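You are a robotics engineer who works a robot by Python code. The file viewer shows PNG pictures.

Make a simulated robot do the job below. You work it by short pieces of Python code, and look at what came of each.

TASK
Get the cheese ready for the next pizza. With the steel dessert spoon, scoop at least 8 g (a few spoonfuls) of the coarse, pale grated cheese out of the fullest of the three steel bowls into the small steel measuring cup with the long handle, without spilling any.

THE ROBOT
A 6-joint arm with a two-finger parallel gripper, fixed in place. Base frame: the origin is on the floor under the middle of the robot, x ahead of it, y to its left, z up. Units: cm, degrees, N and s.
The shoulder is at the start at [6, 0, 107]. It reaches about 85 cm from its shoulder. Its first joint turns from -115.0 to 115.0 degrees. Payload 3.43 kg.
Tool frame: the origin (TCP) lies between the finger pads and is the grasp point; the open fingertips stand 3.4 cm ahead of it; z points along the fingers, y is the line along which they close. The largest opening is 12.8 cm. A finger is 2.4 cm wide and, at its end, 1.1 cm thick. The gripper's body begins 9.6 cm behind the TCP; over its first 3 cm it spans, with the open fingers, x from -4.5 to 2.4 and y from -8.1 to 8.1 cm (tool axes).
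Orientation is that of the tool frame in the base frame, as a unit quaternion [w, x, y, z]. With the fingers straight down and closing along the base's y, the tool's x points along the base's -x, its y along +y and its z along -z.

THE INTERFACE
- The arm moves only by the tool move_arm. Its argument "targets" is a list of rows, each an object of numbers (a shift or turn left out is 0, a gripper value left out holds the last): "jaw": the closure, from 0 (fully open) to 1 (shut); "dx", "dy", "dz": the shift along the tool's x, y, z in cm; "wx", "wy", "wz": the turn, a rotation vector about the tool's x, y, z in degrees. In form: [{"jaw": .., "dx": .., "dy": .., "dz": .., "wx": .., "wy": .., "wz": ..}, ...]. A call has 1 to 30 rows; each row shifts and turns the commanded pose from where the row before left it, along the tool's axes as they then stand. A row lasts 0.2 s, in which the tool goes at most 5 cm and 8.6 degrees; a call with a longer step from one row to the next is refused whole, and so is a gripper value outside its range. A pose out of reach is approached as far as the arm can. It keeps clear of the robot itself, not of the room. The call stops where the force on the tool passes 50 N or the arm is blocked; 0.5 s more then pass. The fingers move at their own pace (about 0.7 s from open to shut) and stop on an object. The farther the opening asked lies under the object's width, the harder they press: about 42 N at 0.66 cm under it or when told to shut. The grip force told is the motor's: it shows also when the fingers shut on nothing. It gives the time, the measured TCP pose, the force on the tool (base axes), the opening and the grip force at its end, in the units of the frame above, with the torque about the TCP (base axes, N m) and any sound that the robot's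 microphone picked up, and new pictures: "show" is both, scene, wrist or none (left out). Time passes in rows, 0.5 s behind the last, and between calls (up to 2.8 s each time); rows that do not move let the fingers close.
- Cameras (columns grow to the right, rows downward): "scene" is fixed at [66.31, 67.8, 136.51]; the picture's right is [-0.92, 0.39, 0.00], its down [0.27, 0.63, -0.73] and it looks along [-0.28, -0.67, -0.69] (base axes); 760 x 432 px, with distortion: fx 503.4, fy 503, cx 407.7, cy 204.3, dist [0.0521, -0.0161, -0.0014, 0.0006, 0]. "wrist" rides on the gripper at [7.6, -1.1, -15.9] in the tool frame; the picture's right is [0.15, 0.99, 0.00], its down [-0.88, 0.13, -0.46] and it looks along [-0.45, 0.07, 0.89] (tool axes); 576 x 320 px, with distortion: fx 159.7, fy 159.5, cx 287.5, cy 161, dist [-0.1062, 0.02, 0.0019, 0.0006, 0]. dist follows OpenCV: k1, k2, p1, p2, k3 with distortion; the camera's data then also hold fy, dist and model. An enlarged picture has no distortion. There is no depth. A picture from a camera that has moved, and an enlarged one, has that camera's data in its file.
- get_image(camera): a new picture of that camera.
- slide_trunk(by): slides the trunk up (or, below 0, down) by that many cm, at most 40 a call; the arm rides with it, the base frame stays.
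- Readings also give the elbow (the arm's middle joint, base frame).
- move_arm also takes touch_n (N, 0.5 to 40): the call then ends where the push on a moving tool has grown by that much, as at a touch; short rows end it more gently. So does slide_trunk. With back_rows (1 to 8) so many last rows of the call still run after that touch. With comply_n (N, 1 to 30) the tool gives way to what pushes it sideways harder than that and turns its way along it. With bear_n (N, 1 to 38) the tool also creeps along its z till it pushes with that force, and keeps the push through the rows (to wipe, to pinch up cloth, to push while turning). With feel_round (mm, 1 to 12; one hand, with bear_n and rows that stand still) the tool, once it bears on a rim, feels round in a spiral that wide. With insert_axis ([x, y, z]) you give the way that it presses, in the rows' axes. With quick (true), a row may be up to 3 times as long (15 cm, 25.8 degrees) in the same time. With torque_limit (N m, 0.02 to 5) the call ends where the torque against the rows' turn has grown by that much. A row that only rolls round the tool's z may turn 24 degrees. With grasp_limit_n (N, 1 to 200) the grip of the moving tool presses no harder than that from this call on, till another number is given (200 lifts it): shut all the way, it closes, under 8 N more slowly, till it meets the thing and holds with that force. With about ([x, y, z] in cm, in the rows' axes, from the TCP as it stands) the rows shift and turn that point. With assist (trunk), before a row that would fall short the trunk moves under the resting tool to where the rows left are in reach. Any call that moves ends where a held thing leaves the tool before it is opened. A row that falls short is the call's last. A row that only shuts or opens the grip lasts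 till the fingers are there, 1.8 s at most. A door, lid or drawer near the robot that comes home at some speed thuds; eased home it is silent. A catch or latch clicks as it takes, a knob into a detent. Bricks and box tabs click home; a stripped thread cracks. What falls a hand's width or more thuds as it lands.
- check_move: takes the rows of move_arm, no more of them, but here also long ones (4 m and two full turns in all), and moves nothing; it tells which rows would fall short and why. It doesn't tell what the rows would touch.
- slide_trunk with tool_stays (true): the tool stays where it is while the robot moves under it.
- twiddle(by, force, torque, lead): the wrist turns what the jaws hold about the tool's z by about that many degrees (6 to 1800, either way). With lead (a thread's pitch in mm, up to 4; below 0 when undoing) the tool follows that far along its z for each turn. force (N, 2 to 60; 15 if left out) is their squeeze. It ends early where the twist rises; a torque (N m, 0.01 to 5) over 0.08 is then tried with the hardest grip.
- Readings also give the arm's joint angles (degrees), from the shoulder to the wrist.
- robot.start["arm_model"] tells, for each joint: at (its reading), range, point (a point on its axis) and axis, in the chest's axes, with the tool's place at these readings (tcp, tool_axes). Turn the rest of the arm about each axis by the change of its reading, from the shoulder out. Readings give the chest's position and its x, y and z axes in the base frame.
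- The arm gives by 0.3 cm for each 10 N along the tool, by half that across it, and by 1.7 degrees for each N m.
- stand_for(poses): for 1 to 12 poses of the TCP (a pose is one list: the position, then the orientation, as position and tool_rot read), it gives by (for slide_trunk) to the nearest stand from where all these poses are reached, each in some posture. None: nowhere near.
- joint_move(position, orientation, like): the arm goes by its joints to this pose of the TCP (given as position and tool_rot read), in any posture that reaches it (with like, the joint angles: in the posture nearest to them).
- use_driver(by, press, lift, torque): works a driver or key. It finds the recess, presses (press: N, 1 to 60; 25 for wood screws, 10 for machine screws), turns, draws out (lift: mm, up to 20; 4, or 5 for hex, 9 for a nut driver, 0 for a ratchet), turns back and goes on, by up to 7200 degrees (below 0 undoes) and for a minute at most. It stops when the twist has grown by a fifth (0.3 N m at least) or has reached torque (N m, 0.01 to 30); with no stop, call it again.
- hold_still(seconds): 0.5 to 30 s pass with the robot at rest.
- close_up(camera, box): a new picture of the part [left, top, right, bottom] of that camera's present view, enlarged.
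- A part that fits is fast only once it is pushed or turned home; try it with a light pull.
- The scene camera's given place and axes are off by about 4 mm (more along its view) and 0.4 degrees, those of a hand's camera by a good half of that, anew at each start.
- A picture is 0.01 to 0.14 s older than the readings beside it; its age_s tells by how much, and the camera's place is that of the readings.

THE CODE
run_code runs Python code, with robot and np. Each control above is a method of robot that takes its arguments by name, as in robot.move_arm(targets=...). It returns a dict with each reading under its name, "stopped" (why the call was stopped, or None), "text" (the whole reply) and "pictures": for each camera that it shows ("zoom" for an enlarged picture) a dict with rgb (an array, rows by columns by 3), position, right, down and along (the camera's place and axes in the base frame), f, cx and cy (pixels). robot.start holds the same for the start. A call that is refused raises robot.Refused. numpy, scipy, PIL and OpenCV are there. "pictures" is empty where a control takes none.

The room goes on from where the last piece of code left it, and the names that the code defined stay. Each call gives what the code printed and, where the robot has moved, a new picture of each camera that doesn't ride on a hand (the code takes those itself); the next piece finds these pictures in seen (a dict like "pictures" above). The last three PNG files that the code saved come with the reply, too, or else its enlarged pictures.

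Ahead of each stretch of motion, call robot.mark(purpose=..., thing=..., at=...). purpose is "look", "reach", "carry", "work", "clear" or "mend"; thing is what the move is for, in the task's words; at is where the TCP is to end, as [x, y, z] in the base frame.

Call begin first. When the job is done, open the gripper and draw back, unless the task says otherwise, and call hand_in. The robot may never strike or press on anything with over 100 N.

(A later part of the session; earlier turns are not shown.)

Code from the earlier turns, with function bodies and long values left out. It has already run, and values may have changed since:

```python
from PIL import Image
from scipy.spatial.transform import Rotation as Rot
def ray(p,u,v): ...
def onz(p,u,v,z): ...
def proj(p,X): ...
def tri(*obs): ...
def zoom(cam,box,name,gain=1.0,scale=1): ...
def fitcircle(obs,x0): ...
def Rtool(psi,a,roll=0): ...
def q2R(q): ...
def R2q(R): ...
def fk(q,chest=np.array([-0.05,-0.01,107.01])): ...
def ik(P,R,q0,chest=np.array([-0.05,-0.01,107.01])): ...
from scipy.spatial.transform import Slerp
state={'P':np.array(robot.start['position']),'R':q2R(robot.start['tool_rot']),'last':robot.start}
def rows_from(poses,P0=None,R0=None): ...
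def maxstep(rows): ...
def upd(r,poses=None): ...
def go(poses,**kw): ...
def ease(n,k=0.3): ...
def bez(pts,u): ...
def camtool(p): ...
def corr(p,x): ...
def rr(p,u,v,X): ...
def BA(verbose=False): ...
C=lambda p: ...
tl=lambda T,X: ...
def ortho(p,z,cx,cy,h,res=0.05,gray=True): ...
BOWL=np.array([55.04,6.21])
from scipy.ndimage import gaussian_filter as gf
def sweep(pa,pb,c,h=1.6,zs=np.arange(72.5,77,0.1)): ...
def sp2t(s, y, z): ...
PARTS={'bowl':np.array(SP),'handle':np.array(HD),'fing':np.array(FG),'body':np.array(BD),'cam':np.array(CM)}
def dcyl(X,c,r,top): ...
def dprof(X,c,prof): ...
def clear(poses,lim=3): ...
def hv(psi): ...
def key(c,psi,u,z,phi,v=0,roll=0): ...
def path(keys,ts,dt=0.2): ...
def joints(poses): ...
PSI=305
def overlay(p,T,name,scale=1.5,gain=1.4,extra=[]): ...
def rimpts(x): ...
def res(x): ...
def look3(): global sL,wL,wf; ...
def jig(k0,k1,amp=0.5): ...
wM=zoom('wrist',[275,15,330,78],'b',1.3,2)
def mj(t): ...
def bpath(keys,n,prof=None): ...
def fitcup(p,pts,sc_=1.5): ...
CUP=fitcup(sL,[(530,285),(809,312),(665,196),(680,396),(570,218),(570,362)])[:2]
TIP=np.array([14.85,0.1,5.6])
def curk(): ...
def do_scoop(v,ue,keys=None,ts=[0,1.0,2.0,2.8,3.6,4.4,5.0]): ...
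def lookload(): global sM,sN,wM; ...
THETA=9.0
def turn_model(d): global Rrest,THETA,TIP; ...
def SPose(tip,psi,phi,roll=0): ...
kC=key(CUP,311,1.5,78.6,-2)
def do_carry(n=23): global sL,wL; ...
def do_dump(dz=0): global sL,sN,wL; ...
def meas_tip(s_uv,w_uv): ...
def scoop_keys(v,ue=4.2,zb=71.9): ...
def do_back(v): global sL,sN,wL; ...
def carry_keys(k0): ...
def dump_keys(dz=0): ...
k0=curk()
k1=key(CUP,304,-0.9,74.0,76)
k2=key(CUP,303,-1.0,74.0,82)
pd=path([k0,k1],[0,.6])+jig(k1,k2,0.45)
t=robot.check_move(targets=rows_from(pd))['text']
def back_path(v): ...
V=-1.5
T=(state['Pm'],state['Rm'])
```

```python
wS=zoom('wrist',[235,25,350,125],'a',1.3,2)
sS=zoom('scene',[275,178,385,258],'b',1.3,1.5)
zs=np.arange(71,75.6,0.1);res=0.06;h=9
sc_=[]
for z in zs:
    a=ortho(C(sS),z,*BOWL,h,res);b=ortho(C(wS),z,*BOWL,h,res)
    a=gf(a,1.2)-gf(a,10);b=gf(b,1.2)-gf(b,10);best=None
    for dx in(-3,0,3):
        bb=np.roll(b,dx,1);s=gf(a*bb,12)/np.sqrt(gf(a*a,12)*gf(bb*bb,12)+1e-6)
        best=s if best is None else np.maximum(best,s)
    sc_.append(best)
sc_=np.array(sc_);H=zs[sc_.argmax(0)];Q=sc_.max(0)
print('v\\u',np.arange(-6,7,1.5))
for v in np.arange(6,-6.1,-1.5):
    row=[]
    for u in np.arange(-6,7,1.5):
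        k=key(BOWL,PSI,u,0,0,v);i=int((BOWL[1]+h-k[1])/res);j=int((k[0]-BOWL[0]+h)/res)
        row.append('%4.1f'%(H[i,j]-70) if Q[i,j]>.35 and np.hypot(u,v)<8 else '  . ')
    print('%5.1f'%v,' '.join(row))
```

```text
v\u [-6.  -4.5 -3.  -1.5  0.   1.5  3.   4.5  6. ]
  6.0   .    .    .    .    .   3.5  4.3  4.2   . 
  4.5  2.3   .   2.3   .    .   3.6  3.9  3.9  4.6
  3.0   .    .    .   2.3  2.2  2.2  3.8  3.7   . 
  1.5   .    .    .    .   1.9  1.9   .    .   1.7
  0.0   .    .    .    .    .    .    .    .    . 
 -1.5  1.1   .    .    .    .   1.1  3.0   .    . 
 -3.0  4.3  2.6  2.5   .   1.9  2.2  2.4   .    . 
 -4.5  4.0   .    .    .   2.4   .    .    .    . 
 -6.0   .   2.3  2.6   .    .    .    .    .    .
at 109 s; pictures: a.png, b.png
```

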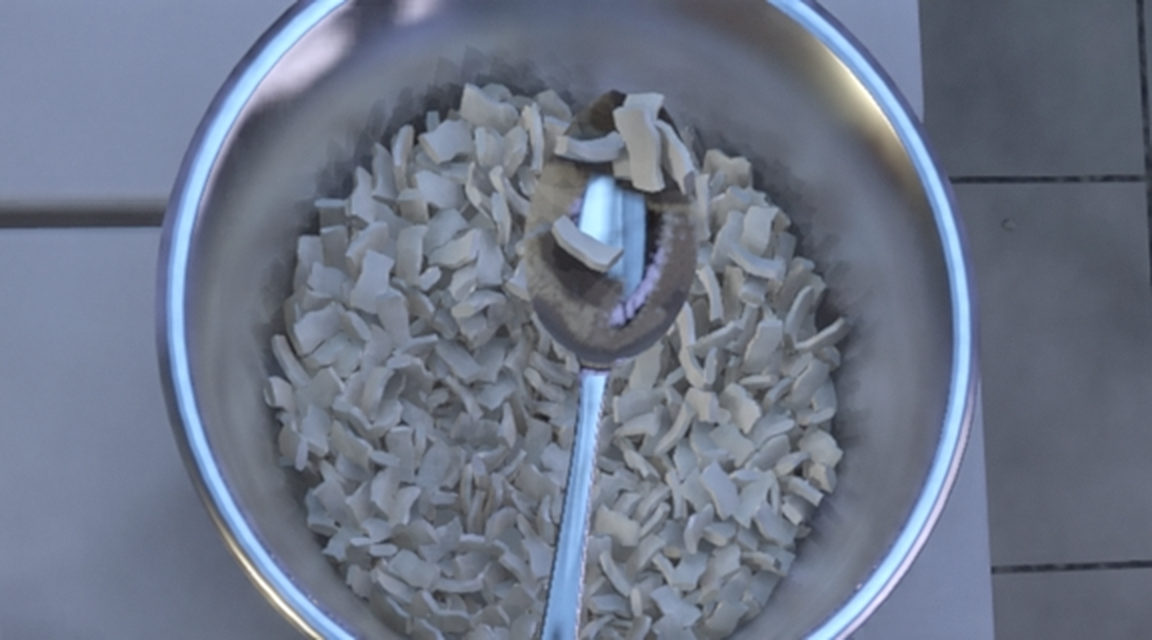

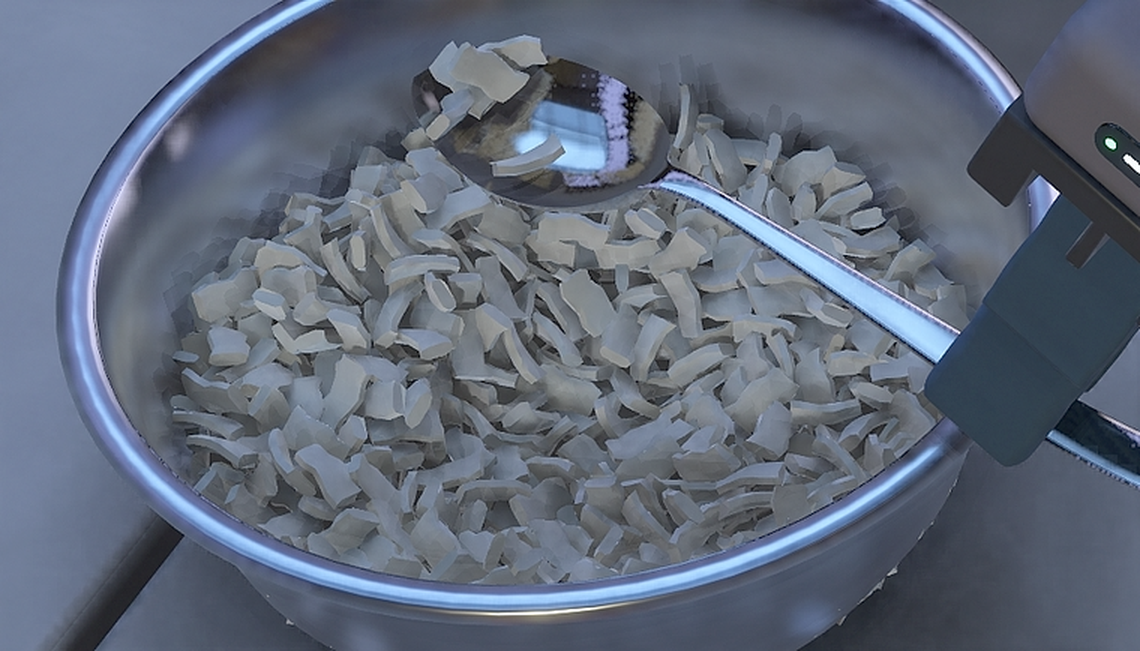

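```python
H2=328;v=1.6
sk=[curk(),key(BOWL,315,1.5,77.2,20,0.8),key(BOWL,H2,0.3,73.3,35,v),key(BOWL,H2,2.6,71.9,31,v),key(BOWL,H2,5.1,72.4,25,v),key(BOWL,H2,5.4,75.0,15,v),key(BOWL,H2-5,5.0,77.7,5,v*.8),key(BOWL,H2-12,4.4,79.7,-1,v*.5)]
ps=path(sk,[0,1.0,2.0,2.9,3.8,4.6,5.3,6.0]);print(len(ps),maxstep(rows_from(ps)),clear(ps));joints(ps)
p1,p2=ps[:9],ps[9:]
kJ=key(BOWL,H2-14,4.2,80.4,-6,0.6)
p2=p2+jig(sk[-1],kJ);print(clear(p2))
t=robot.check_move(targets=rows_from(ps))['text'];print(t)
```

```text
30 (np.float64(1.1357859576820242), np.float64(7.257189807819194)) {('handle', 'cbowl'): (1.39, 20), ('fing', 'cbowl'): (1.33, 19), ('bowl', 'cbowl'): (1.58, 14)}
qmin [ -35.34   33.77   -0.     92.    -39.63   30.47 -141.78] qmax [-13.    42.22   0.   110.81  11.15  57.94 -60.36] maxstep [ 4.    2.97  0.    2.71 11.02  3.62 15.28]
{('handle', 'cbowl'): (1.39, 11), ('bowl', 'cbowl'): (1.58, 5), ('fing', 'cbowl'): (1.33, 10)}
every row is in reach
at 109 s; pictures: scene
```

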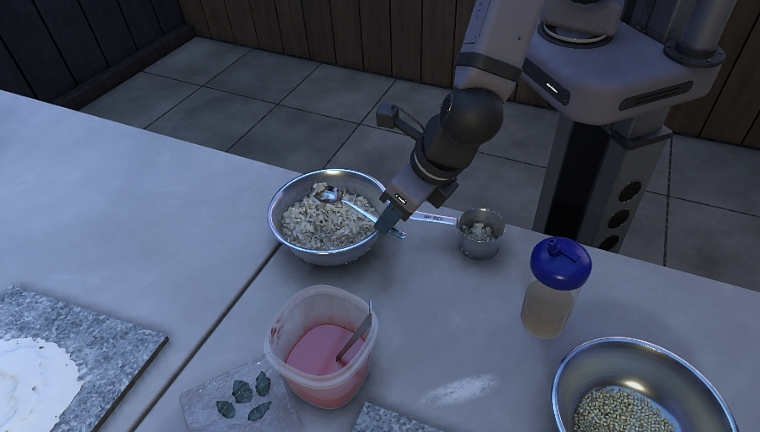

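```python
p1=path(sk[:3],[0,1.1,2.2]);print(maxstep(rows_from(p1)),clear(p1))
p2=path(sk[2:],[0,1.0,1.9,2.7,3.5,4.4])+jig(sk[-1],kJ)
robot.mark(purpose='work',thing='grated cheese',at=p2[-1][0].tolist())
r=go(p1)
r=go(p2,touch_n=3.5)
if not r['stopped']: state['k']=kJ
lookload()
T=(state['Pm'],state['Rm']);overlay(wM,T,'b',scale=2,gain=1.3)
```

```text
(np.float64(1.0320936197170087), np.float64(6.7514781770528325)) {('handle', 'cbowl'): (1.77, 0), ('fing', 'cbowl'): (2.03, 0)}
t 111.7 stop None pos [46.47, 13.75, 85.16] err [-0.03  0.2  -0.16] [ 0.24 -0.05  0.24] F [0.1, -0.8, 0.4] M [0.0, 0.02, -0.01] open 1.03 42.2 q [-13.1, 40.2, 0.0, 92.1, 11.3, 57.6, -141.6] []
t 118.3 stop None pos [47.01, 15.79, 81.87] err [ 0.02  0.24 -0.1 ] [-0.05  0.08 -0.06] F [0.6, -0.9, -0.5] M [0.06, 0.02, 0.03] open 1.03 41.6 q [-36.2, 39.5, 0.0, 107.9, -47.2, 38.8, -58.7] []
at 119 s; pictures: scene, a.png, c.png, b.png
```

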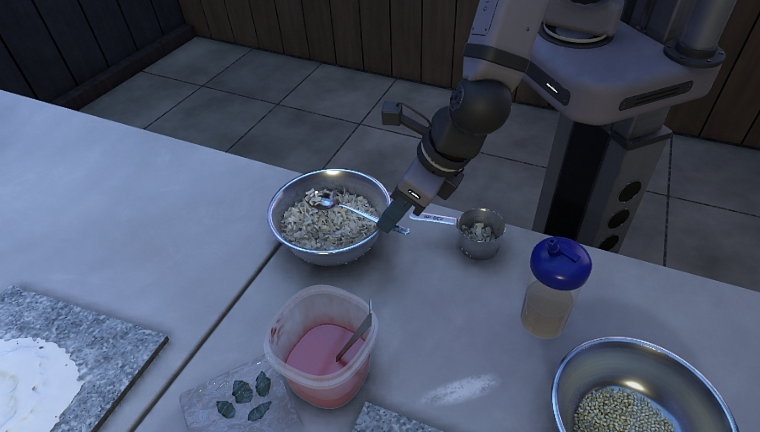

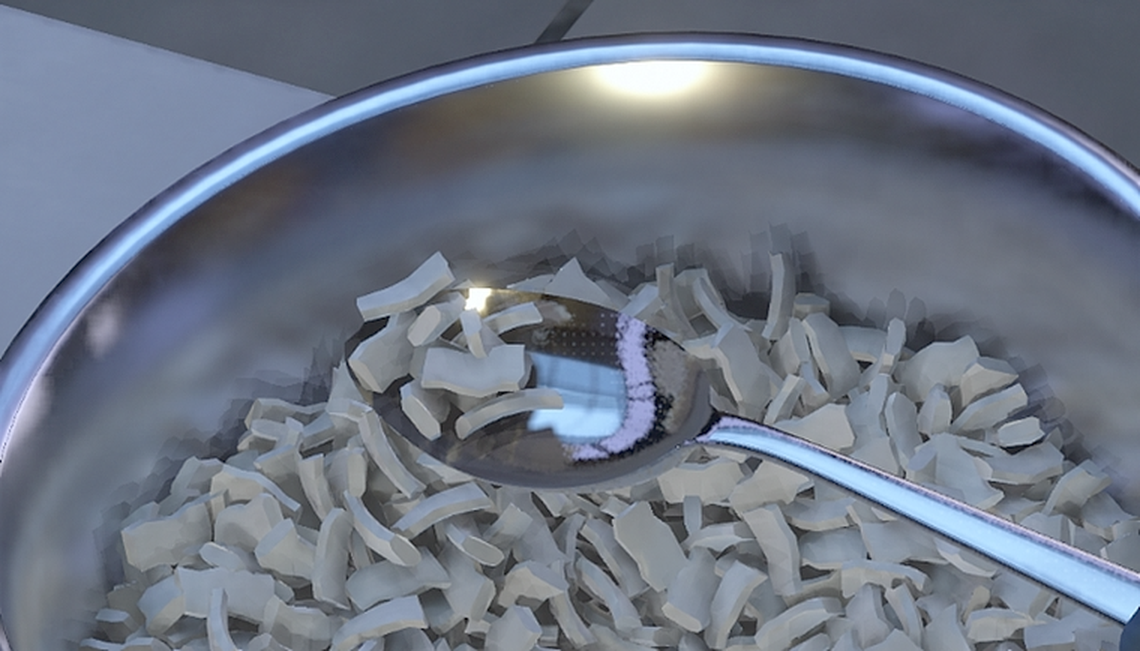

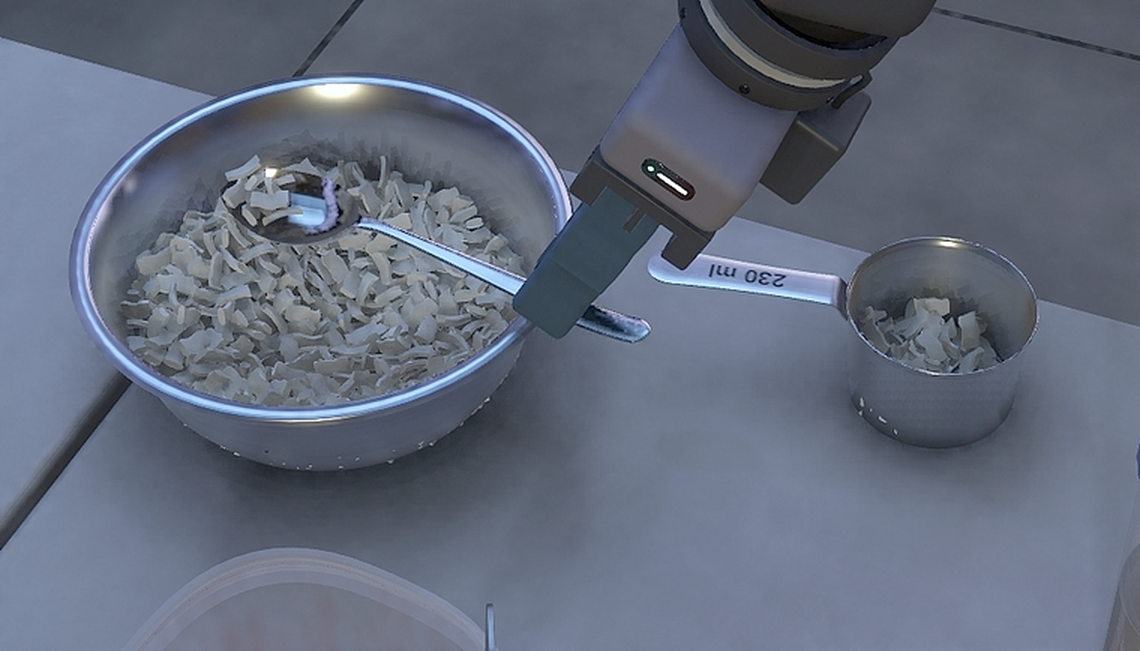

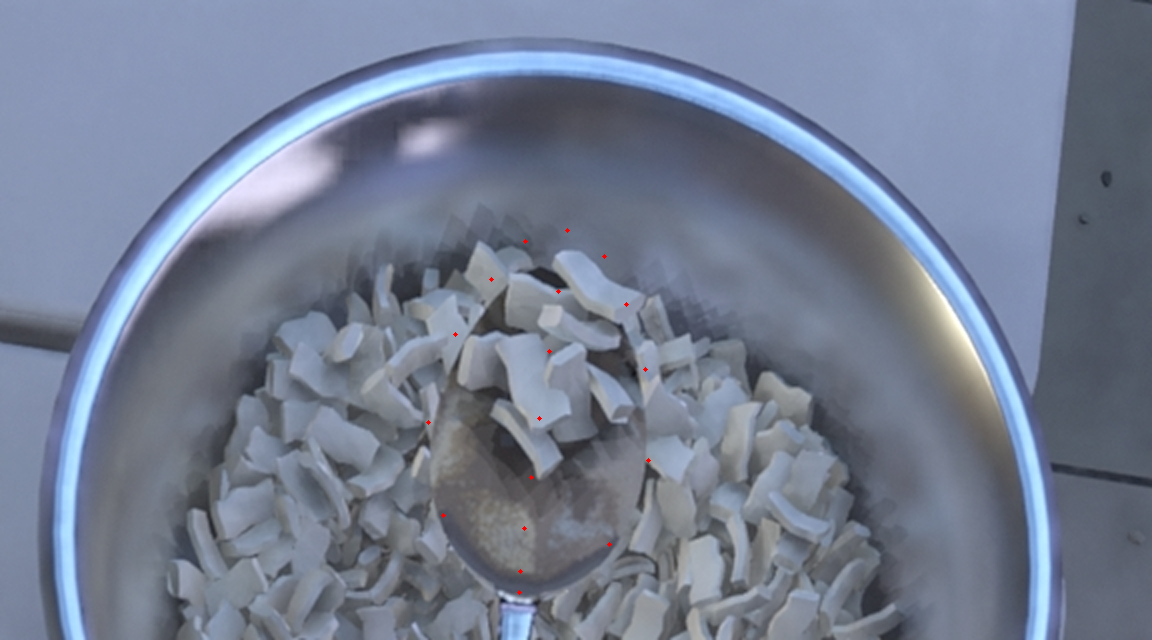

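```python
turn_model(2.8);print(THETA,state['k'])
def carry_keys(k0): return [k0,[k0[0]-2,k0[1]+.6,81.6,313,-4,0],[46,6.0,81.8,312,-3,0],[35,14,81.8,313,-3,0],kC]
pc=bpath(carry_keys(curk()),21);joints(pc);t=robot.check_move(targets=rows_from(pc))['text'];print(t)
assert 'every row' in t
do_carry(21)
```

```text
24.40332925050643 [np.float64(58.43314456300995), np.float64(3.560029869704982), np.float64(79.60841763582111), 314, -3.2, 0]
qmin [-76.51  30.01  -0.   108.34 -47.32  38.62 -58.73] qmax [-36.    39.07   0.   121.62 -28.56  49.21 -31.89] maxstep [5.25 1.59 0.   2.51 2.7  1.33 3.32]
every row is in reach
(np.float64(3.347658280890217), np.float64(0.2876524742695541)) {('handle', 'cbowl'): (1.41, 0), ('fing', 'cbowl'): (1.7, 0), ('bowl', 'cbowl'): (2.65, 9), ('bowl', 'cup'): (2.57, 20)}
t 122.9 stop None pos [22.46, 29.52, 81.14] err [ 0.12  0.25 -0.17] [ 0.08 -0.05  0.46] F [-0.1, -0.6, -0.4] M [0.02, 0.01, -0.01] open 1.04 42.5 q [-76.6, 37.8, 0.0, 112.6, -28.5, 49.2, -31.5] []
at 123 s; pictures: scene, a.png, b.png, c.png
```

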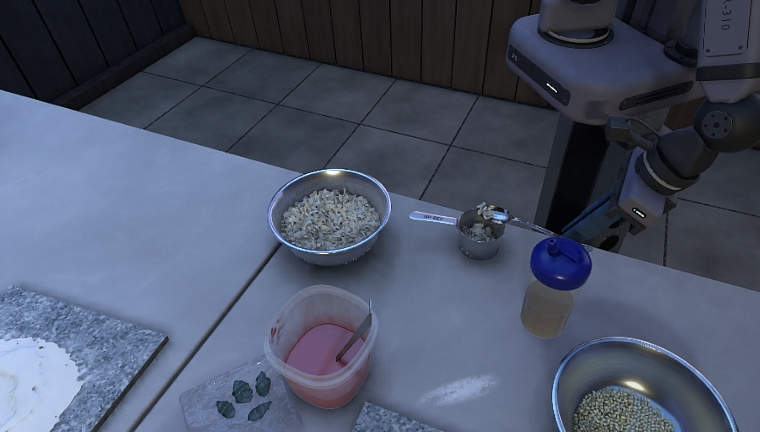

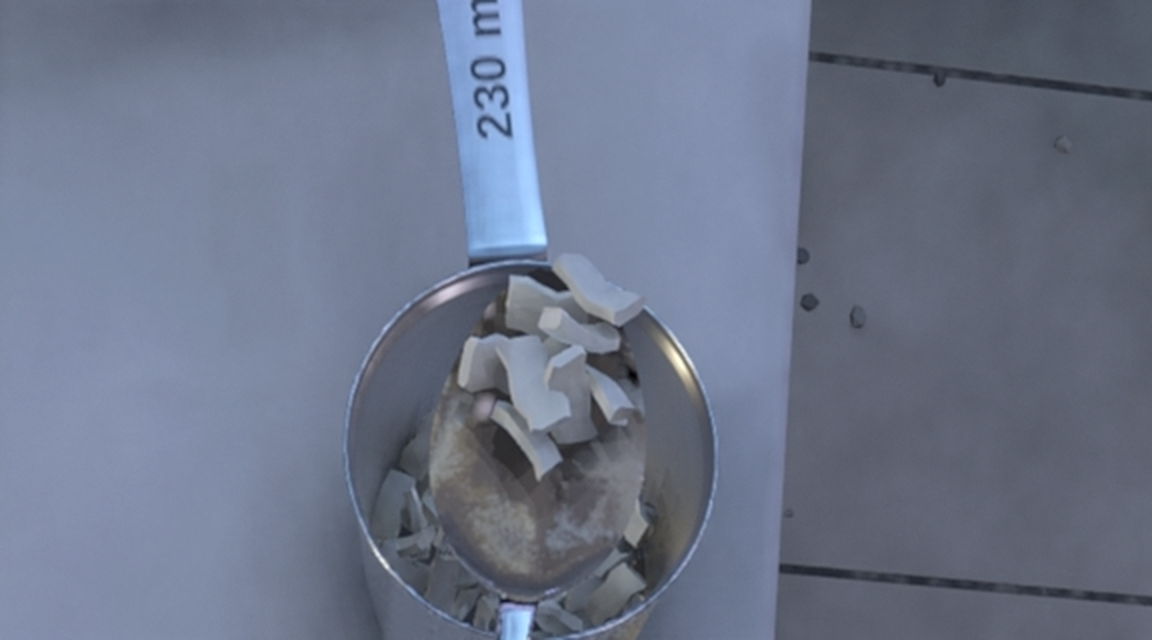

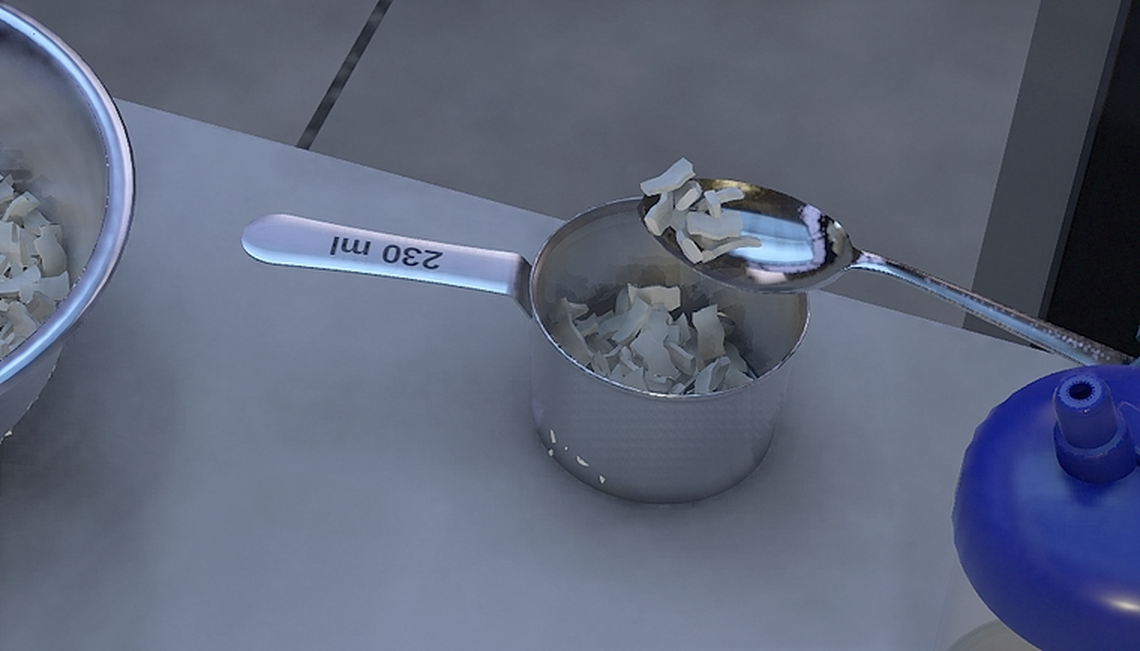

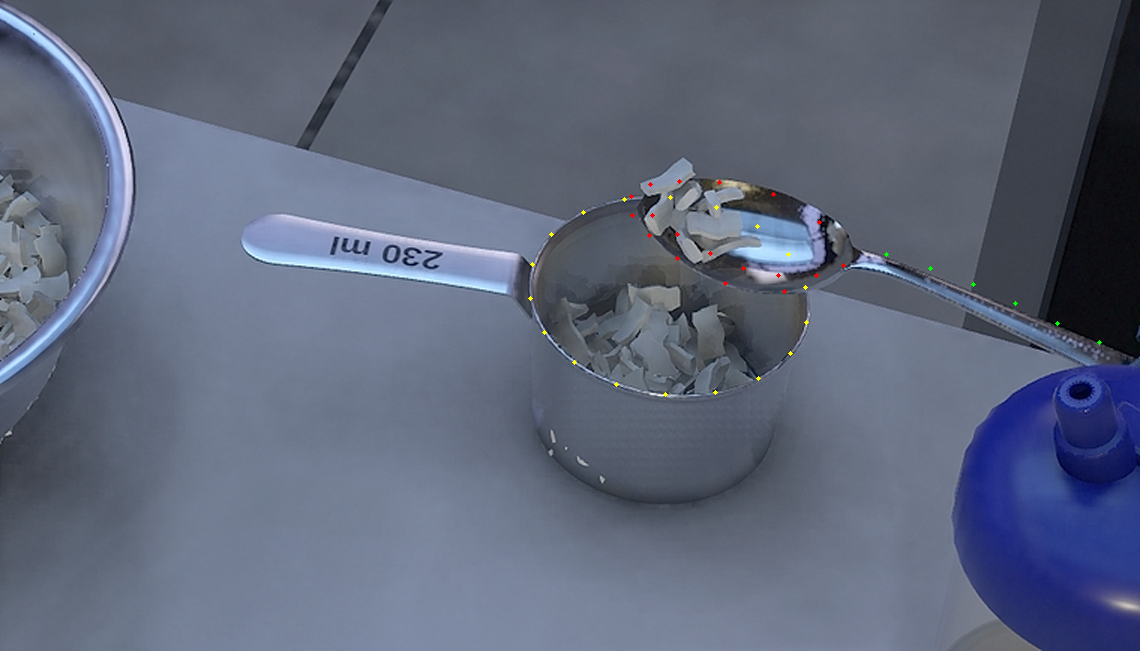

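```python
dk=[curk(),key(CUP,311,1.3,76.4,12),key(CUP,310,1.0,75.1,27),key(CUP,308,0.3,74.3,47),key(CUP,305,-0.4,74.1,66),key(CUP,303,-0.8,74.0,82)]
pd=path(dk,[0,.8,1.5,2.3,3.1,4.0]);print(maxstep(rows_from(pd)),clear(pd))
assert min(d for d,i in clear(pd).values())>0.8
robot.mark(purpose='work',thing='grated cheese into the measuring cup',at=pd[-1][0].tolist())
r=go(pd);state['k']=dk[-1]
wL=zoom('wrist',[265,10,340,85],'a',1.3,2)
sL=zoom('scene',[385,175,545,285],'b',1.4,1.5)
sN=zoom('scene',[440,195,520,265],'c',1.6,1.5)
```

```text
(np.float64(1.2597833793763562), np.float64(5.147253752363376)) {('bowl', 'cup'): (1.25, 6)}
t 127.4 stop None pos [32.3, 17.92, 90.52] err [ 0.01  0.14 -0.2 ] [ 0.27  0.14 -0.22] F [-0.2, -0.4, -0.3] M [-0.07, 0.03, 0.03] open 1.04 42.0 q [-0.2, 35.8, 0.0, 115.7, 47.4, 75.2, -155.7] []
at 127 s; pictures: scene, a.png, b.png, c.png
```

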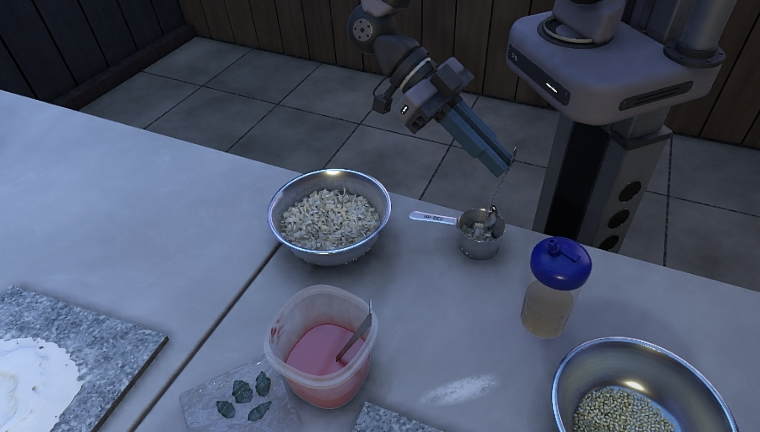

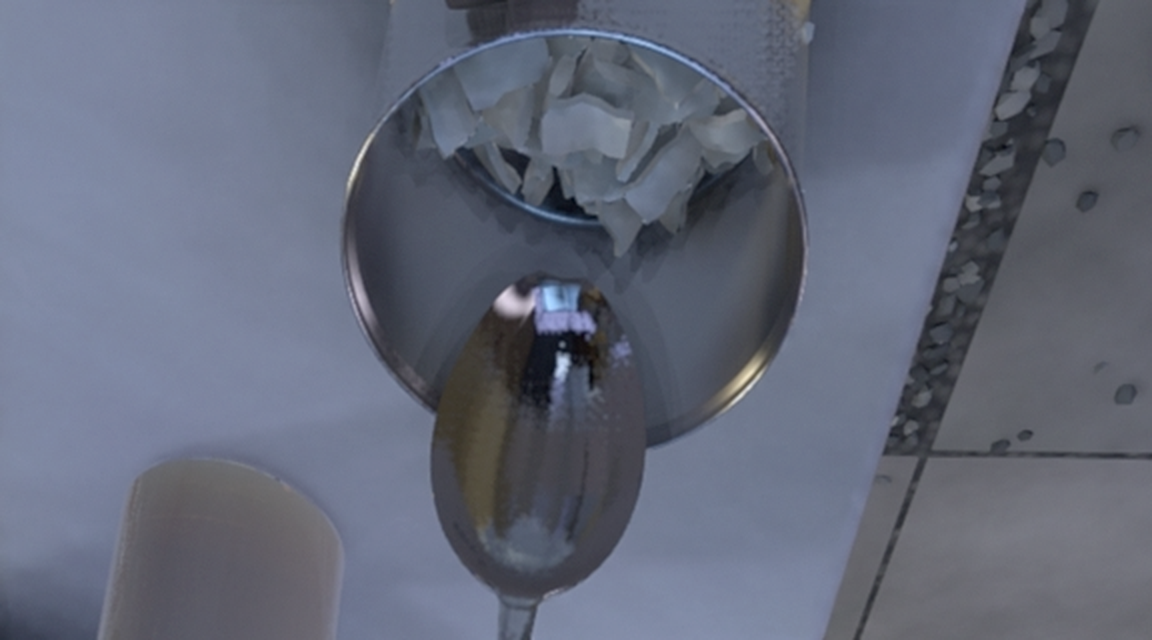

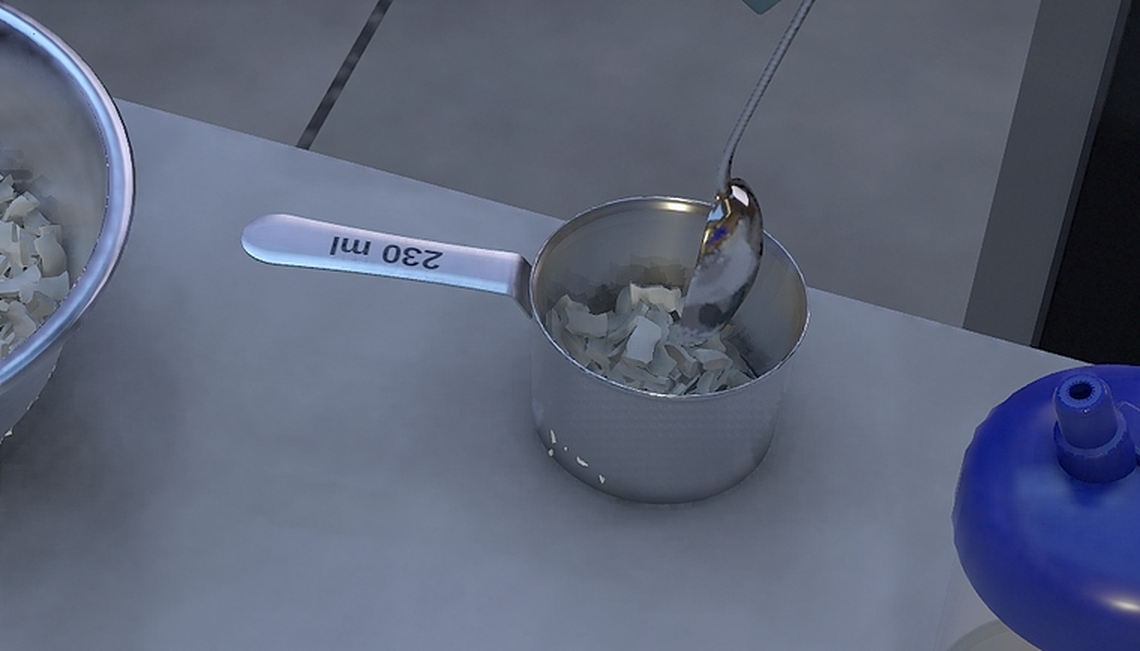

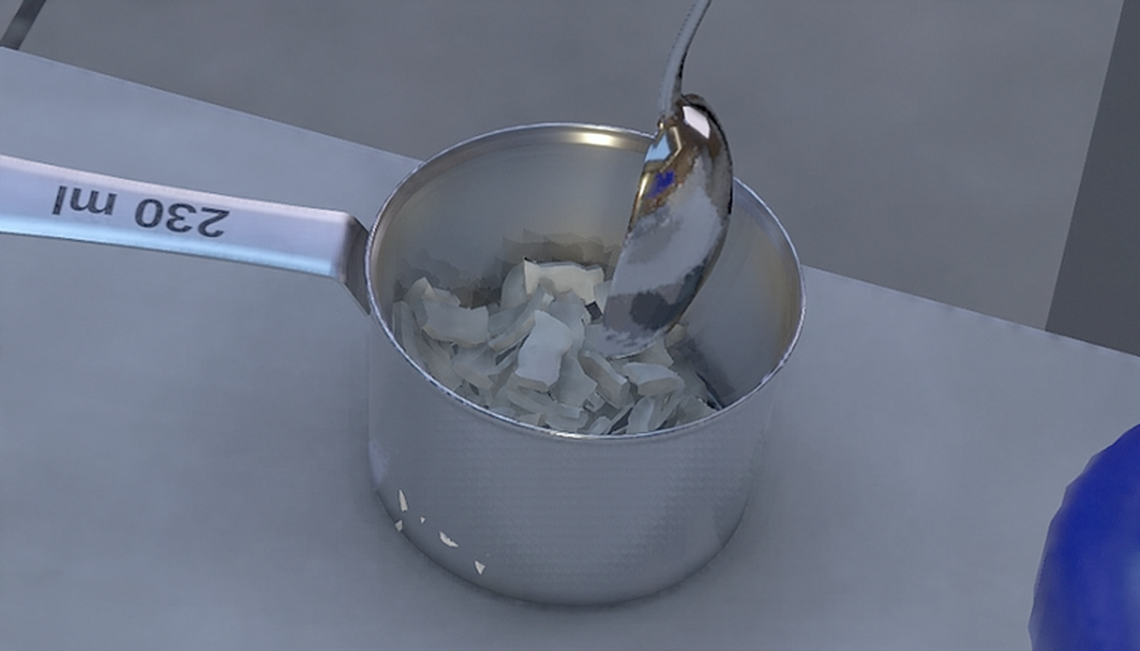

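```python
print(tri((C(sN),543/1.5,350/1.5),(C(wL),587/2,125/2)))
print(tri((C(sN),652/1.5,378/1.5),(C(wL),665/2,180/2)))
# height where flakes meet the wall, from the scene view
def wallz(p,u,v,s=1.5,R=3.3):
    o,d=ray(C(p),u/s,v/s);a=d[:2]@d[:2];b=2*d[:2]@(o[:2]-CUP);c=(o[:2]-CUP)@(o[:2]-CUP)-R*R
    D=b*b-4*a*c
    return None if D<0 else (o+d*(-b+np.sqrt(D))/2/a).round(2)
for uv in[(425,295),(455,322),(515,290),(562,280),(655,335),(685,375)]: print(uv,wallz(sN,*uv))
wP=zoom('wrist',[270,15,335,60],'a',1.6,2)
sP=zoom('scene',[455,208,508,245],'b',1.8,1.5)
```

```text
(array([32.56, 17.37, 72.62]), [0.12, 0.12])
(array([30.31, 17.85, 71.45]), [0.05, 0.05])
(425, 295) [33.61 14.92 72.28]
(455, 322) [32.68 14.61 70.86]
(515, 290) [31.43 14.64 71.26]
(562, 280) [30.59 14.94 71.49]
(655, 335) [29.22 16.29 70.7 ]
(685, 375) [28.92 17.04 70.19]
at 127 s; pictures: a.png, b.png
```

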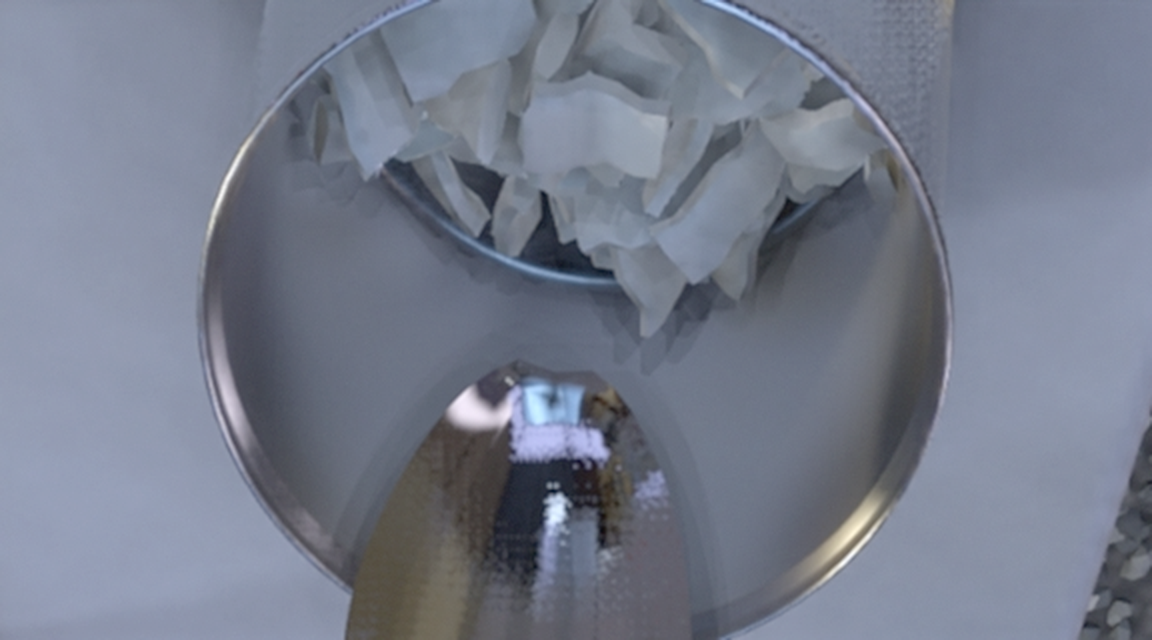

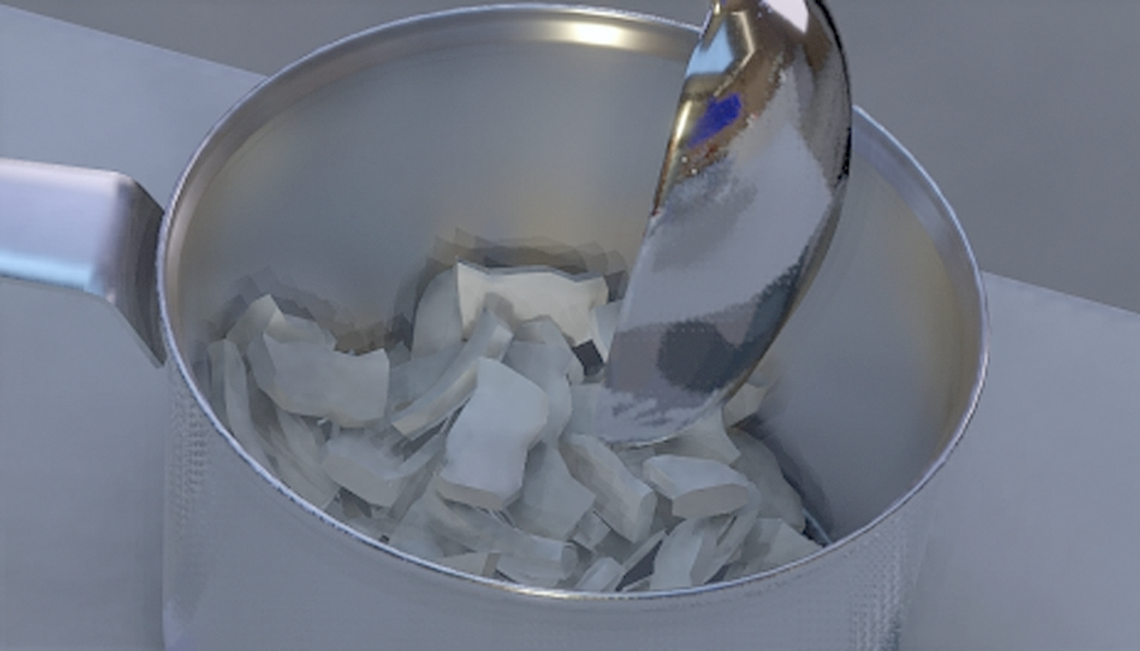

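```python
psiP=232;aP=10;Rp=Rtool(psiP,aP)
endP=np.array([45.6,40.2,70.3]);gp=endP+4.3*np.r_[hv(psiP),0];Pp=gp-3.4*Rp[:,2];Pp[2]=73.72
low=(Pp+PARTS['bowl']@Rp.T)[:,2].min();lift=70.1-low+0.7;print('lift',lift,Pp)
Pa=Pp+[0,0,lift];kP=[*(Pa+Rp@TIP),psiP,THETA-aP,0];print(kP)
k0=curk()
keys=[k0,[k0[0]+.6,k0[1]-.3,77.3,301,76,0],[37,17,79.3,287,57,0],[40.5,19.8,79.0,256,33,0],[37.2,23.8,76.0,236,18,0],kP]
pp=path(keys,[0,.8,1.7,3.0,4.1,5.0]);print(len(pp),maxstep(rows_from(pp)),clear(pp,4));joints(pp)
print(robot.check_move(targets=rows_from(pp+[(Pp,Rp)]))['text'])
```

```text
lift 4.7856375768075 [43.32 37.28 73.72]
[np.float64(33.94921853221236), np.float64(25.450106676343278), np.float64(71.24356016090334), 232, 14.403329250506431, 0]
25 (np.float64(2.136157204822082), np.float64(6.408882270160379)) {('bowl', 'cup'): (2.25, 0), ('bowl', 'bottle'): (2.66, 24), ('handle', 'bottle'): (3.75, 24)}
qmin [ -45.48   14.45   -0.     50.54   -1.55   42.54 -154.64] qmax [ -0.3   68.26   0.   121.38  46.96  75.46  -6.04] maxstep [ 4.06  5.37  0.    7.27  6.89  5.11 13.45]
every row is in reach
at 127 s; pictures: scene
```

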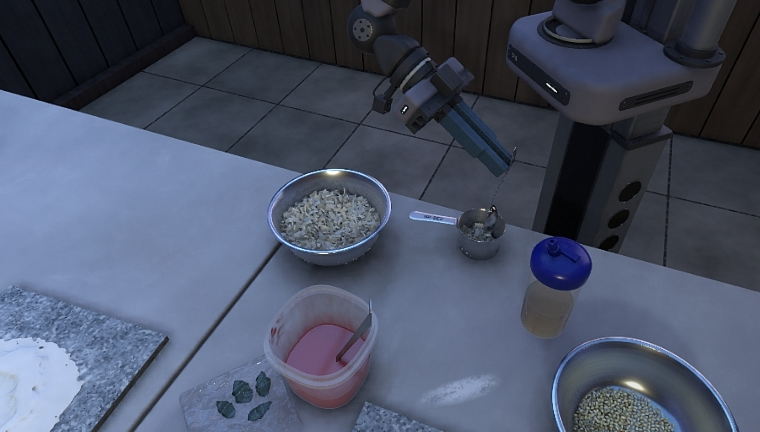

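```python
robot.mark(purpose='carry',thing='steel dessert spoon',at=Pp.tolist())
r=go(pp);state['k']=kP
assert not r['stopped']
pdn=[(Pa+(Pp-Pa)*u,Rp) for u in ease(12,.3)]
r=go(pdn,touch_n=5,show='wrist')
Image.fromarray(r['pictures']['wrist']['rgb']).resize((1152,640),Image.LANCZOS).save('a.png')
wL=zoom('wrist',[265,10,340,85],'b',1.3,2)
sK=zoom('scene',[440,320,520,395],'c',1.6,1.5)
```

```text
t 132.9 stop None pos [43.46, 37.44, 78.4] err [ 0.14  0.16 -0.11] [ 0.15 -0.36  0.01] F [0.2, -0.1, -0.4] M [0.06, -0.04, -0.03] open 1.04 41.6 q [-45.6, 68.4, 0.0, 50.4, -1.2, 70.8, -5.9] []
t 135.6 stop None pos [43.38, 37.51, 73.76] err [0.06 0.23 0.04] [ 0.05 -0.15  0.  ] F [-0.1, -0.5, 0.6] M [-0.02, 0.02, 0.02] open 1.02 41.9 q [-45.6, 74.7, 0.0, 47.1, -1.3, 67.9, -5.9] []
at 136 s; pictures: scene, a.png, b.png, c.png
```

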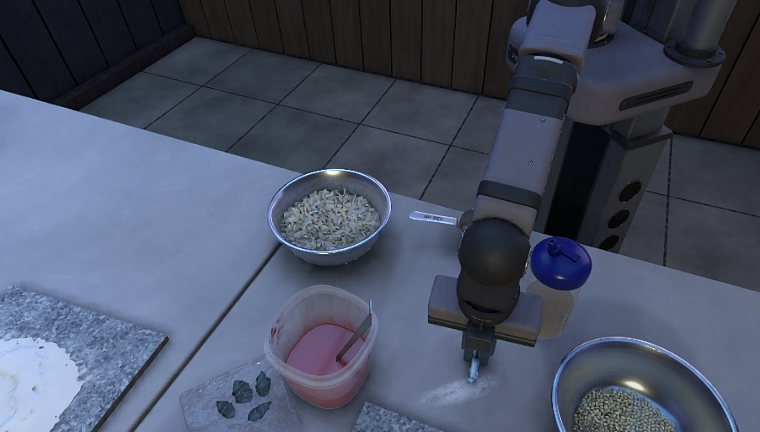

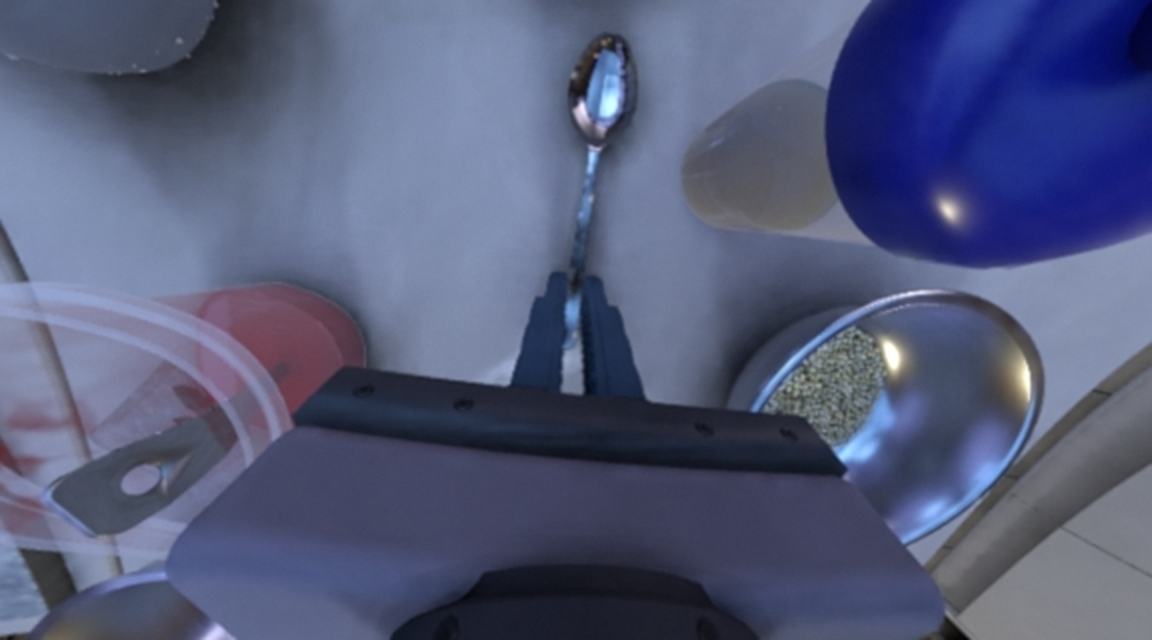

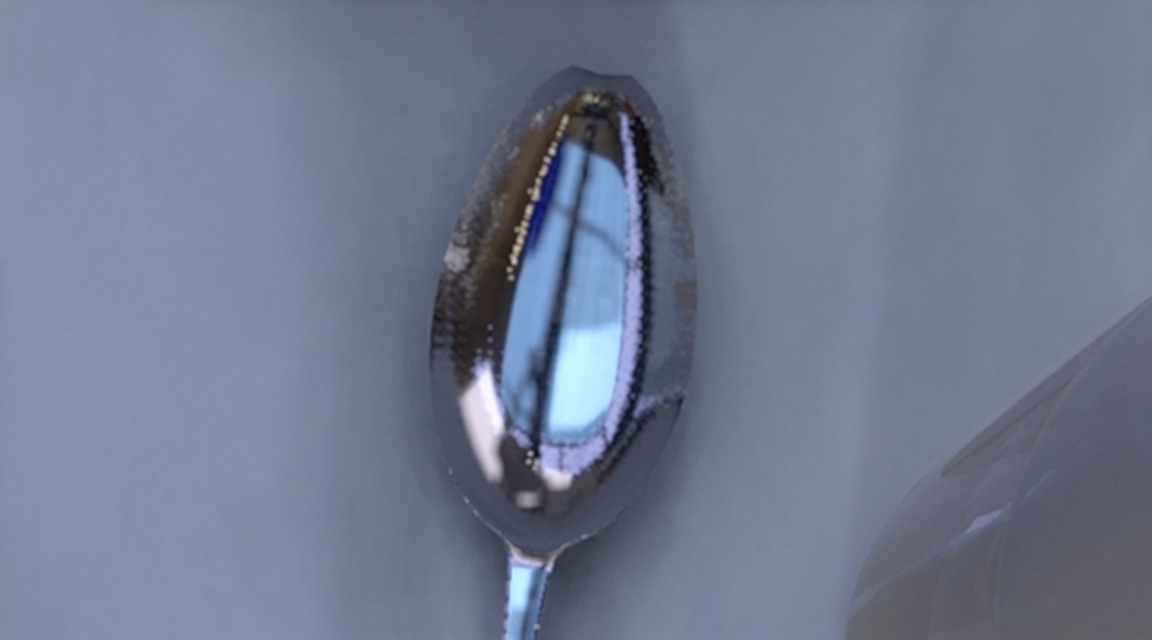

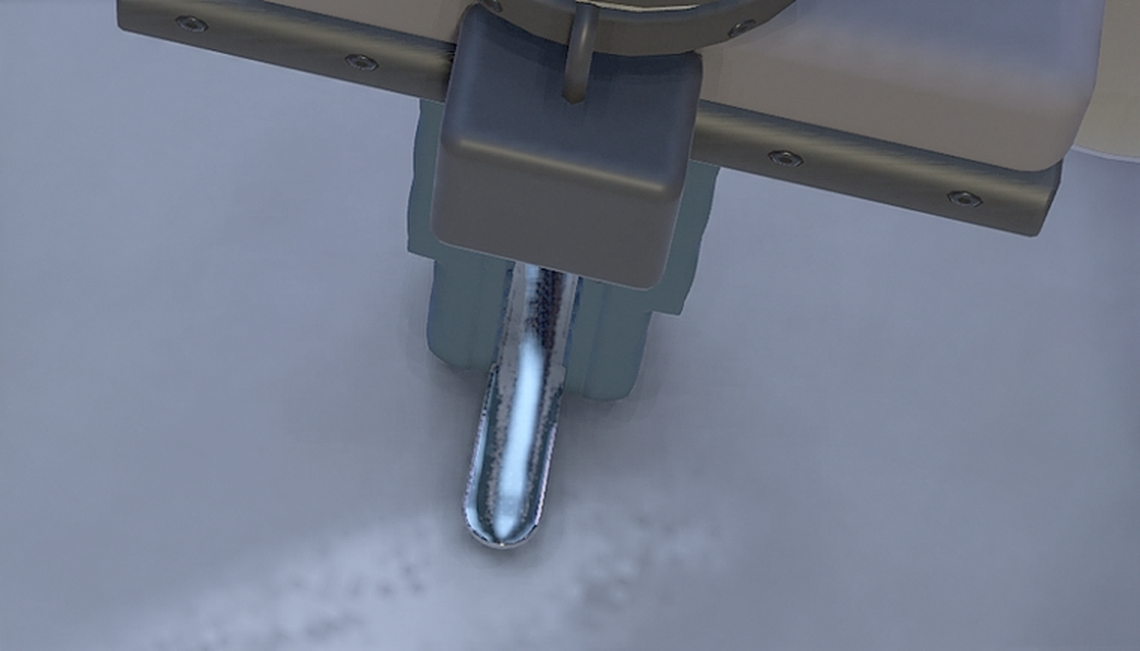

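```python
P0=state['P'].copy();Pe=np.array([42,22,99.]);Re=Rtool(232,0)
sl=Slerp([0,1],Rot.from_matrix([Rp,Re]))
poses=[(P0,Rp,0.72)]+[(bez([P0,P0+[0,0,12],P0+[0,-2,23],Pe],u),sl(u).as_matrix(),0.72*(1-np.clip((u-.45)/.45,0,1))) for u in ease(15,.35)]
print(maxstep(rows_from(poses)),{k:v for k,v in clear(poses,4).items() if k[0] in('fing','body','cam')})
robot.mark(purpose='clear',thing='steel dessert spoon',at=Pe.tolist())
r=go(poses,show='wrist')
Image.fromarray(r['pictures']['wrist']['rgb']).resize((1152,640),Image.LANCZOS).save('a.png')
wf=r['pictures']['wrist'];u,v=proj(wf,[*CUP,72])[0];print(u,v)
wQ=zoom('wrist',[int(u-40),max(0,int(v-30)),int(u+40),max(0,int(v-30))+60],'b',1.5,2)
sQ=zoom('scene',[250,150,600,410],'c',1.4,1.5)
```

```text
(np.float64(3.1486365200193513), np.float64(0.9668947178310816)) {('body', 'tub'): (3.24, 0), ('body', 'bottle'): (3.93, 3)}
t 139.3 stop None pos [42.11, 22.07, 98.89] err [ 0.11  0.07 -0.11] [ 0.1  -0.21  0.05] F [-0.4, 0.8, 0.2] M [0.0, 0.0, 0.02] open 12.81 0.3 q [-31.4, 19.8, 0.0, 95.6, 0.1, 64.4, -20.5] []
314.9330954865889 78.1975286352992
at 139 s; pictures: scene, a.png, b.png, c.png
```

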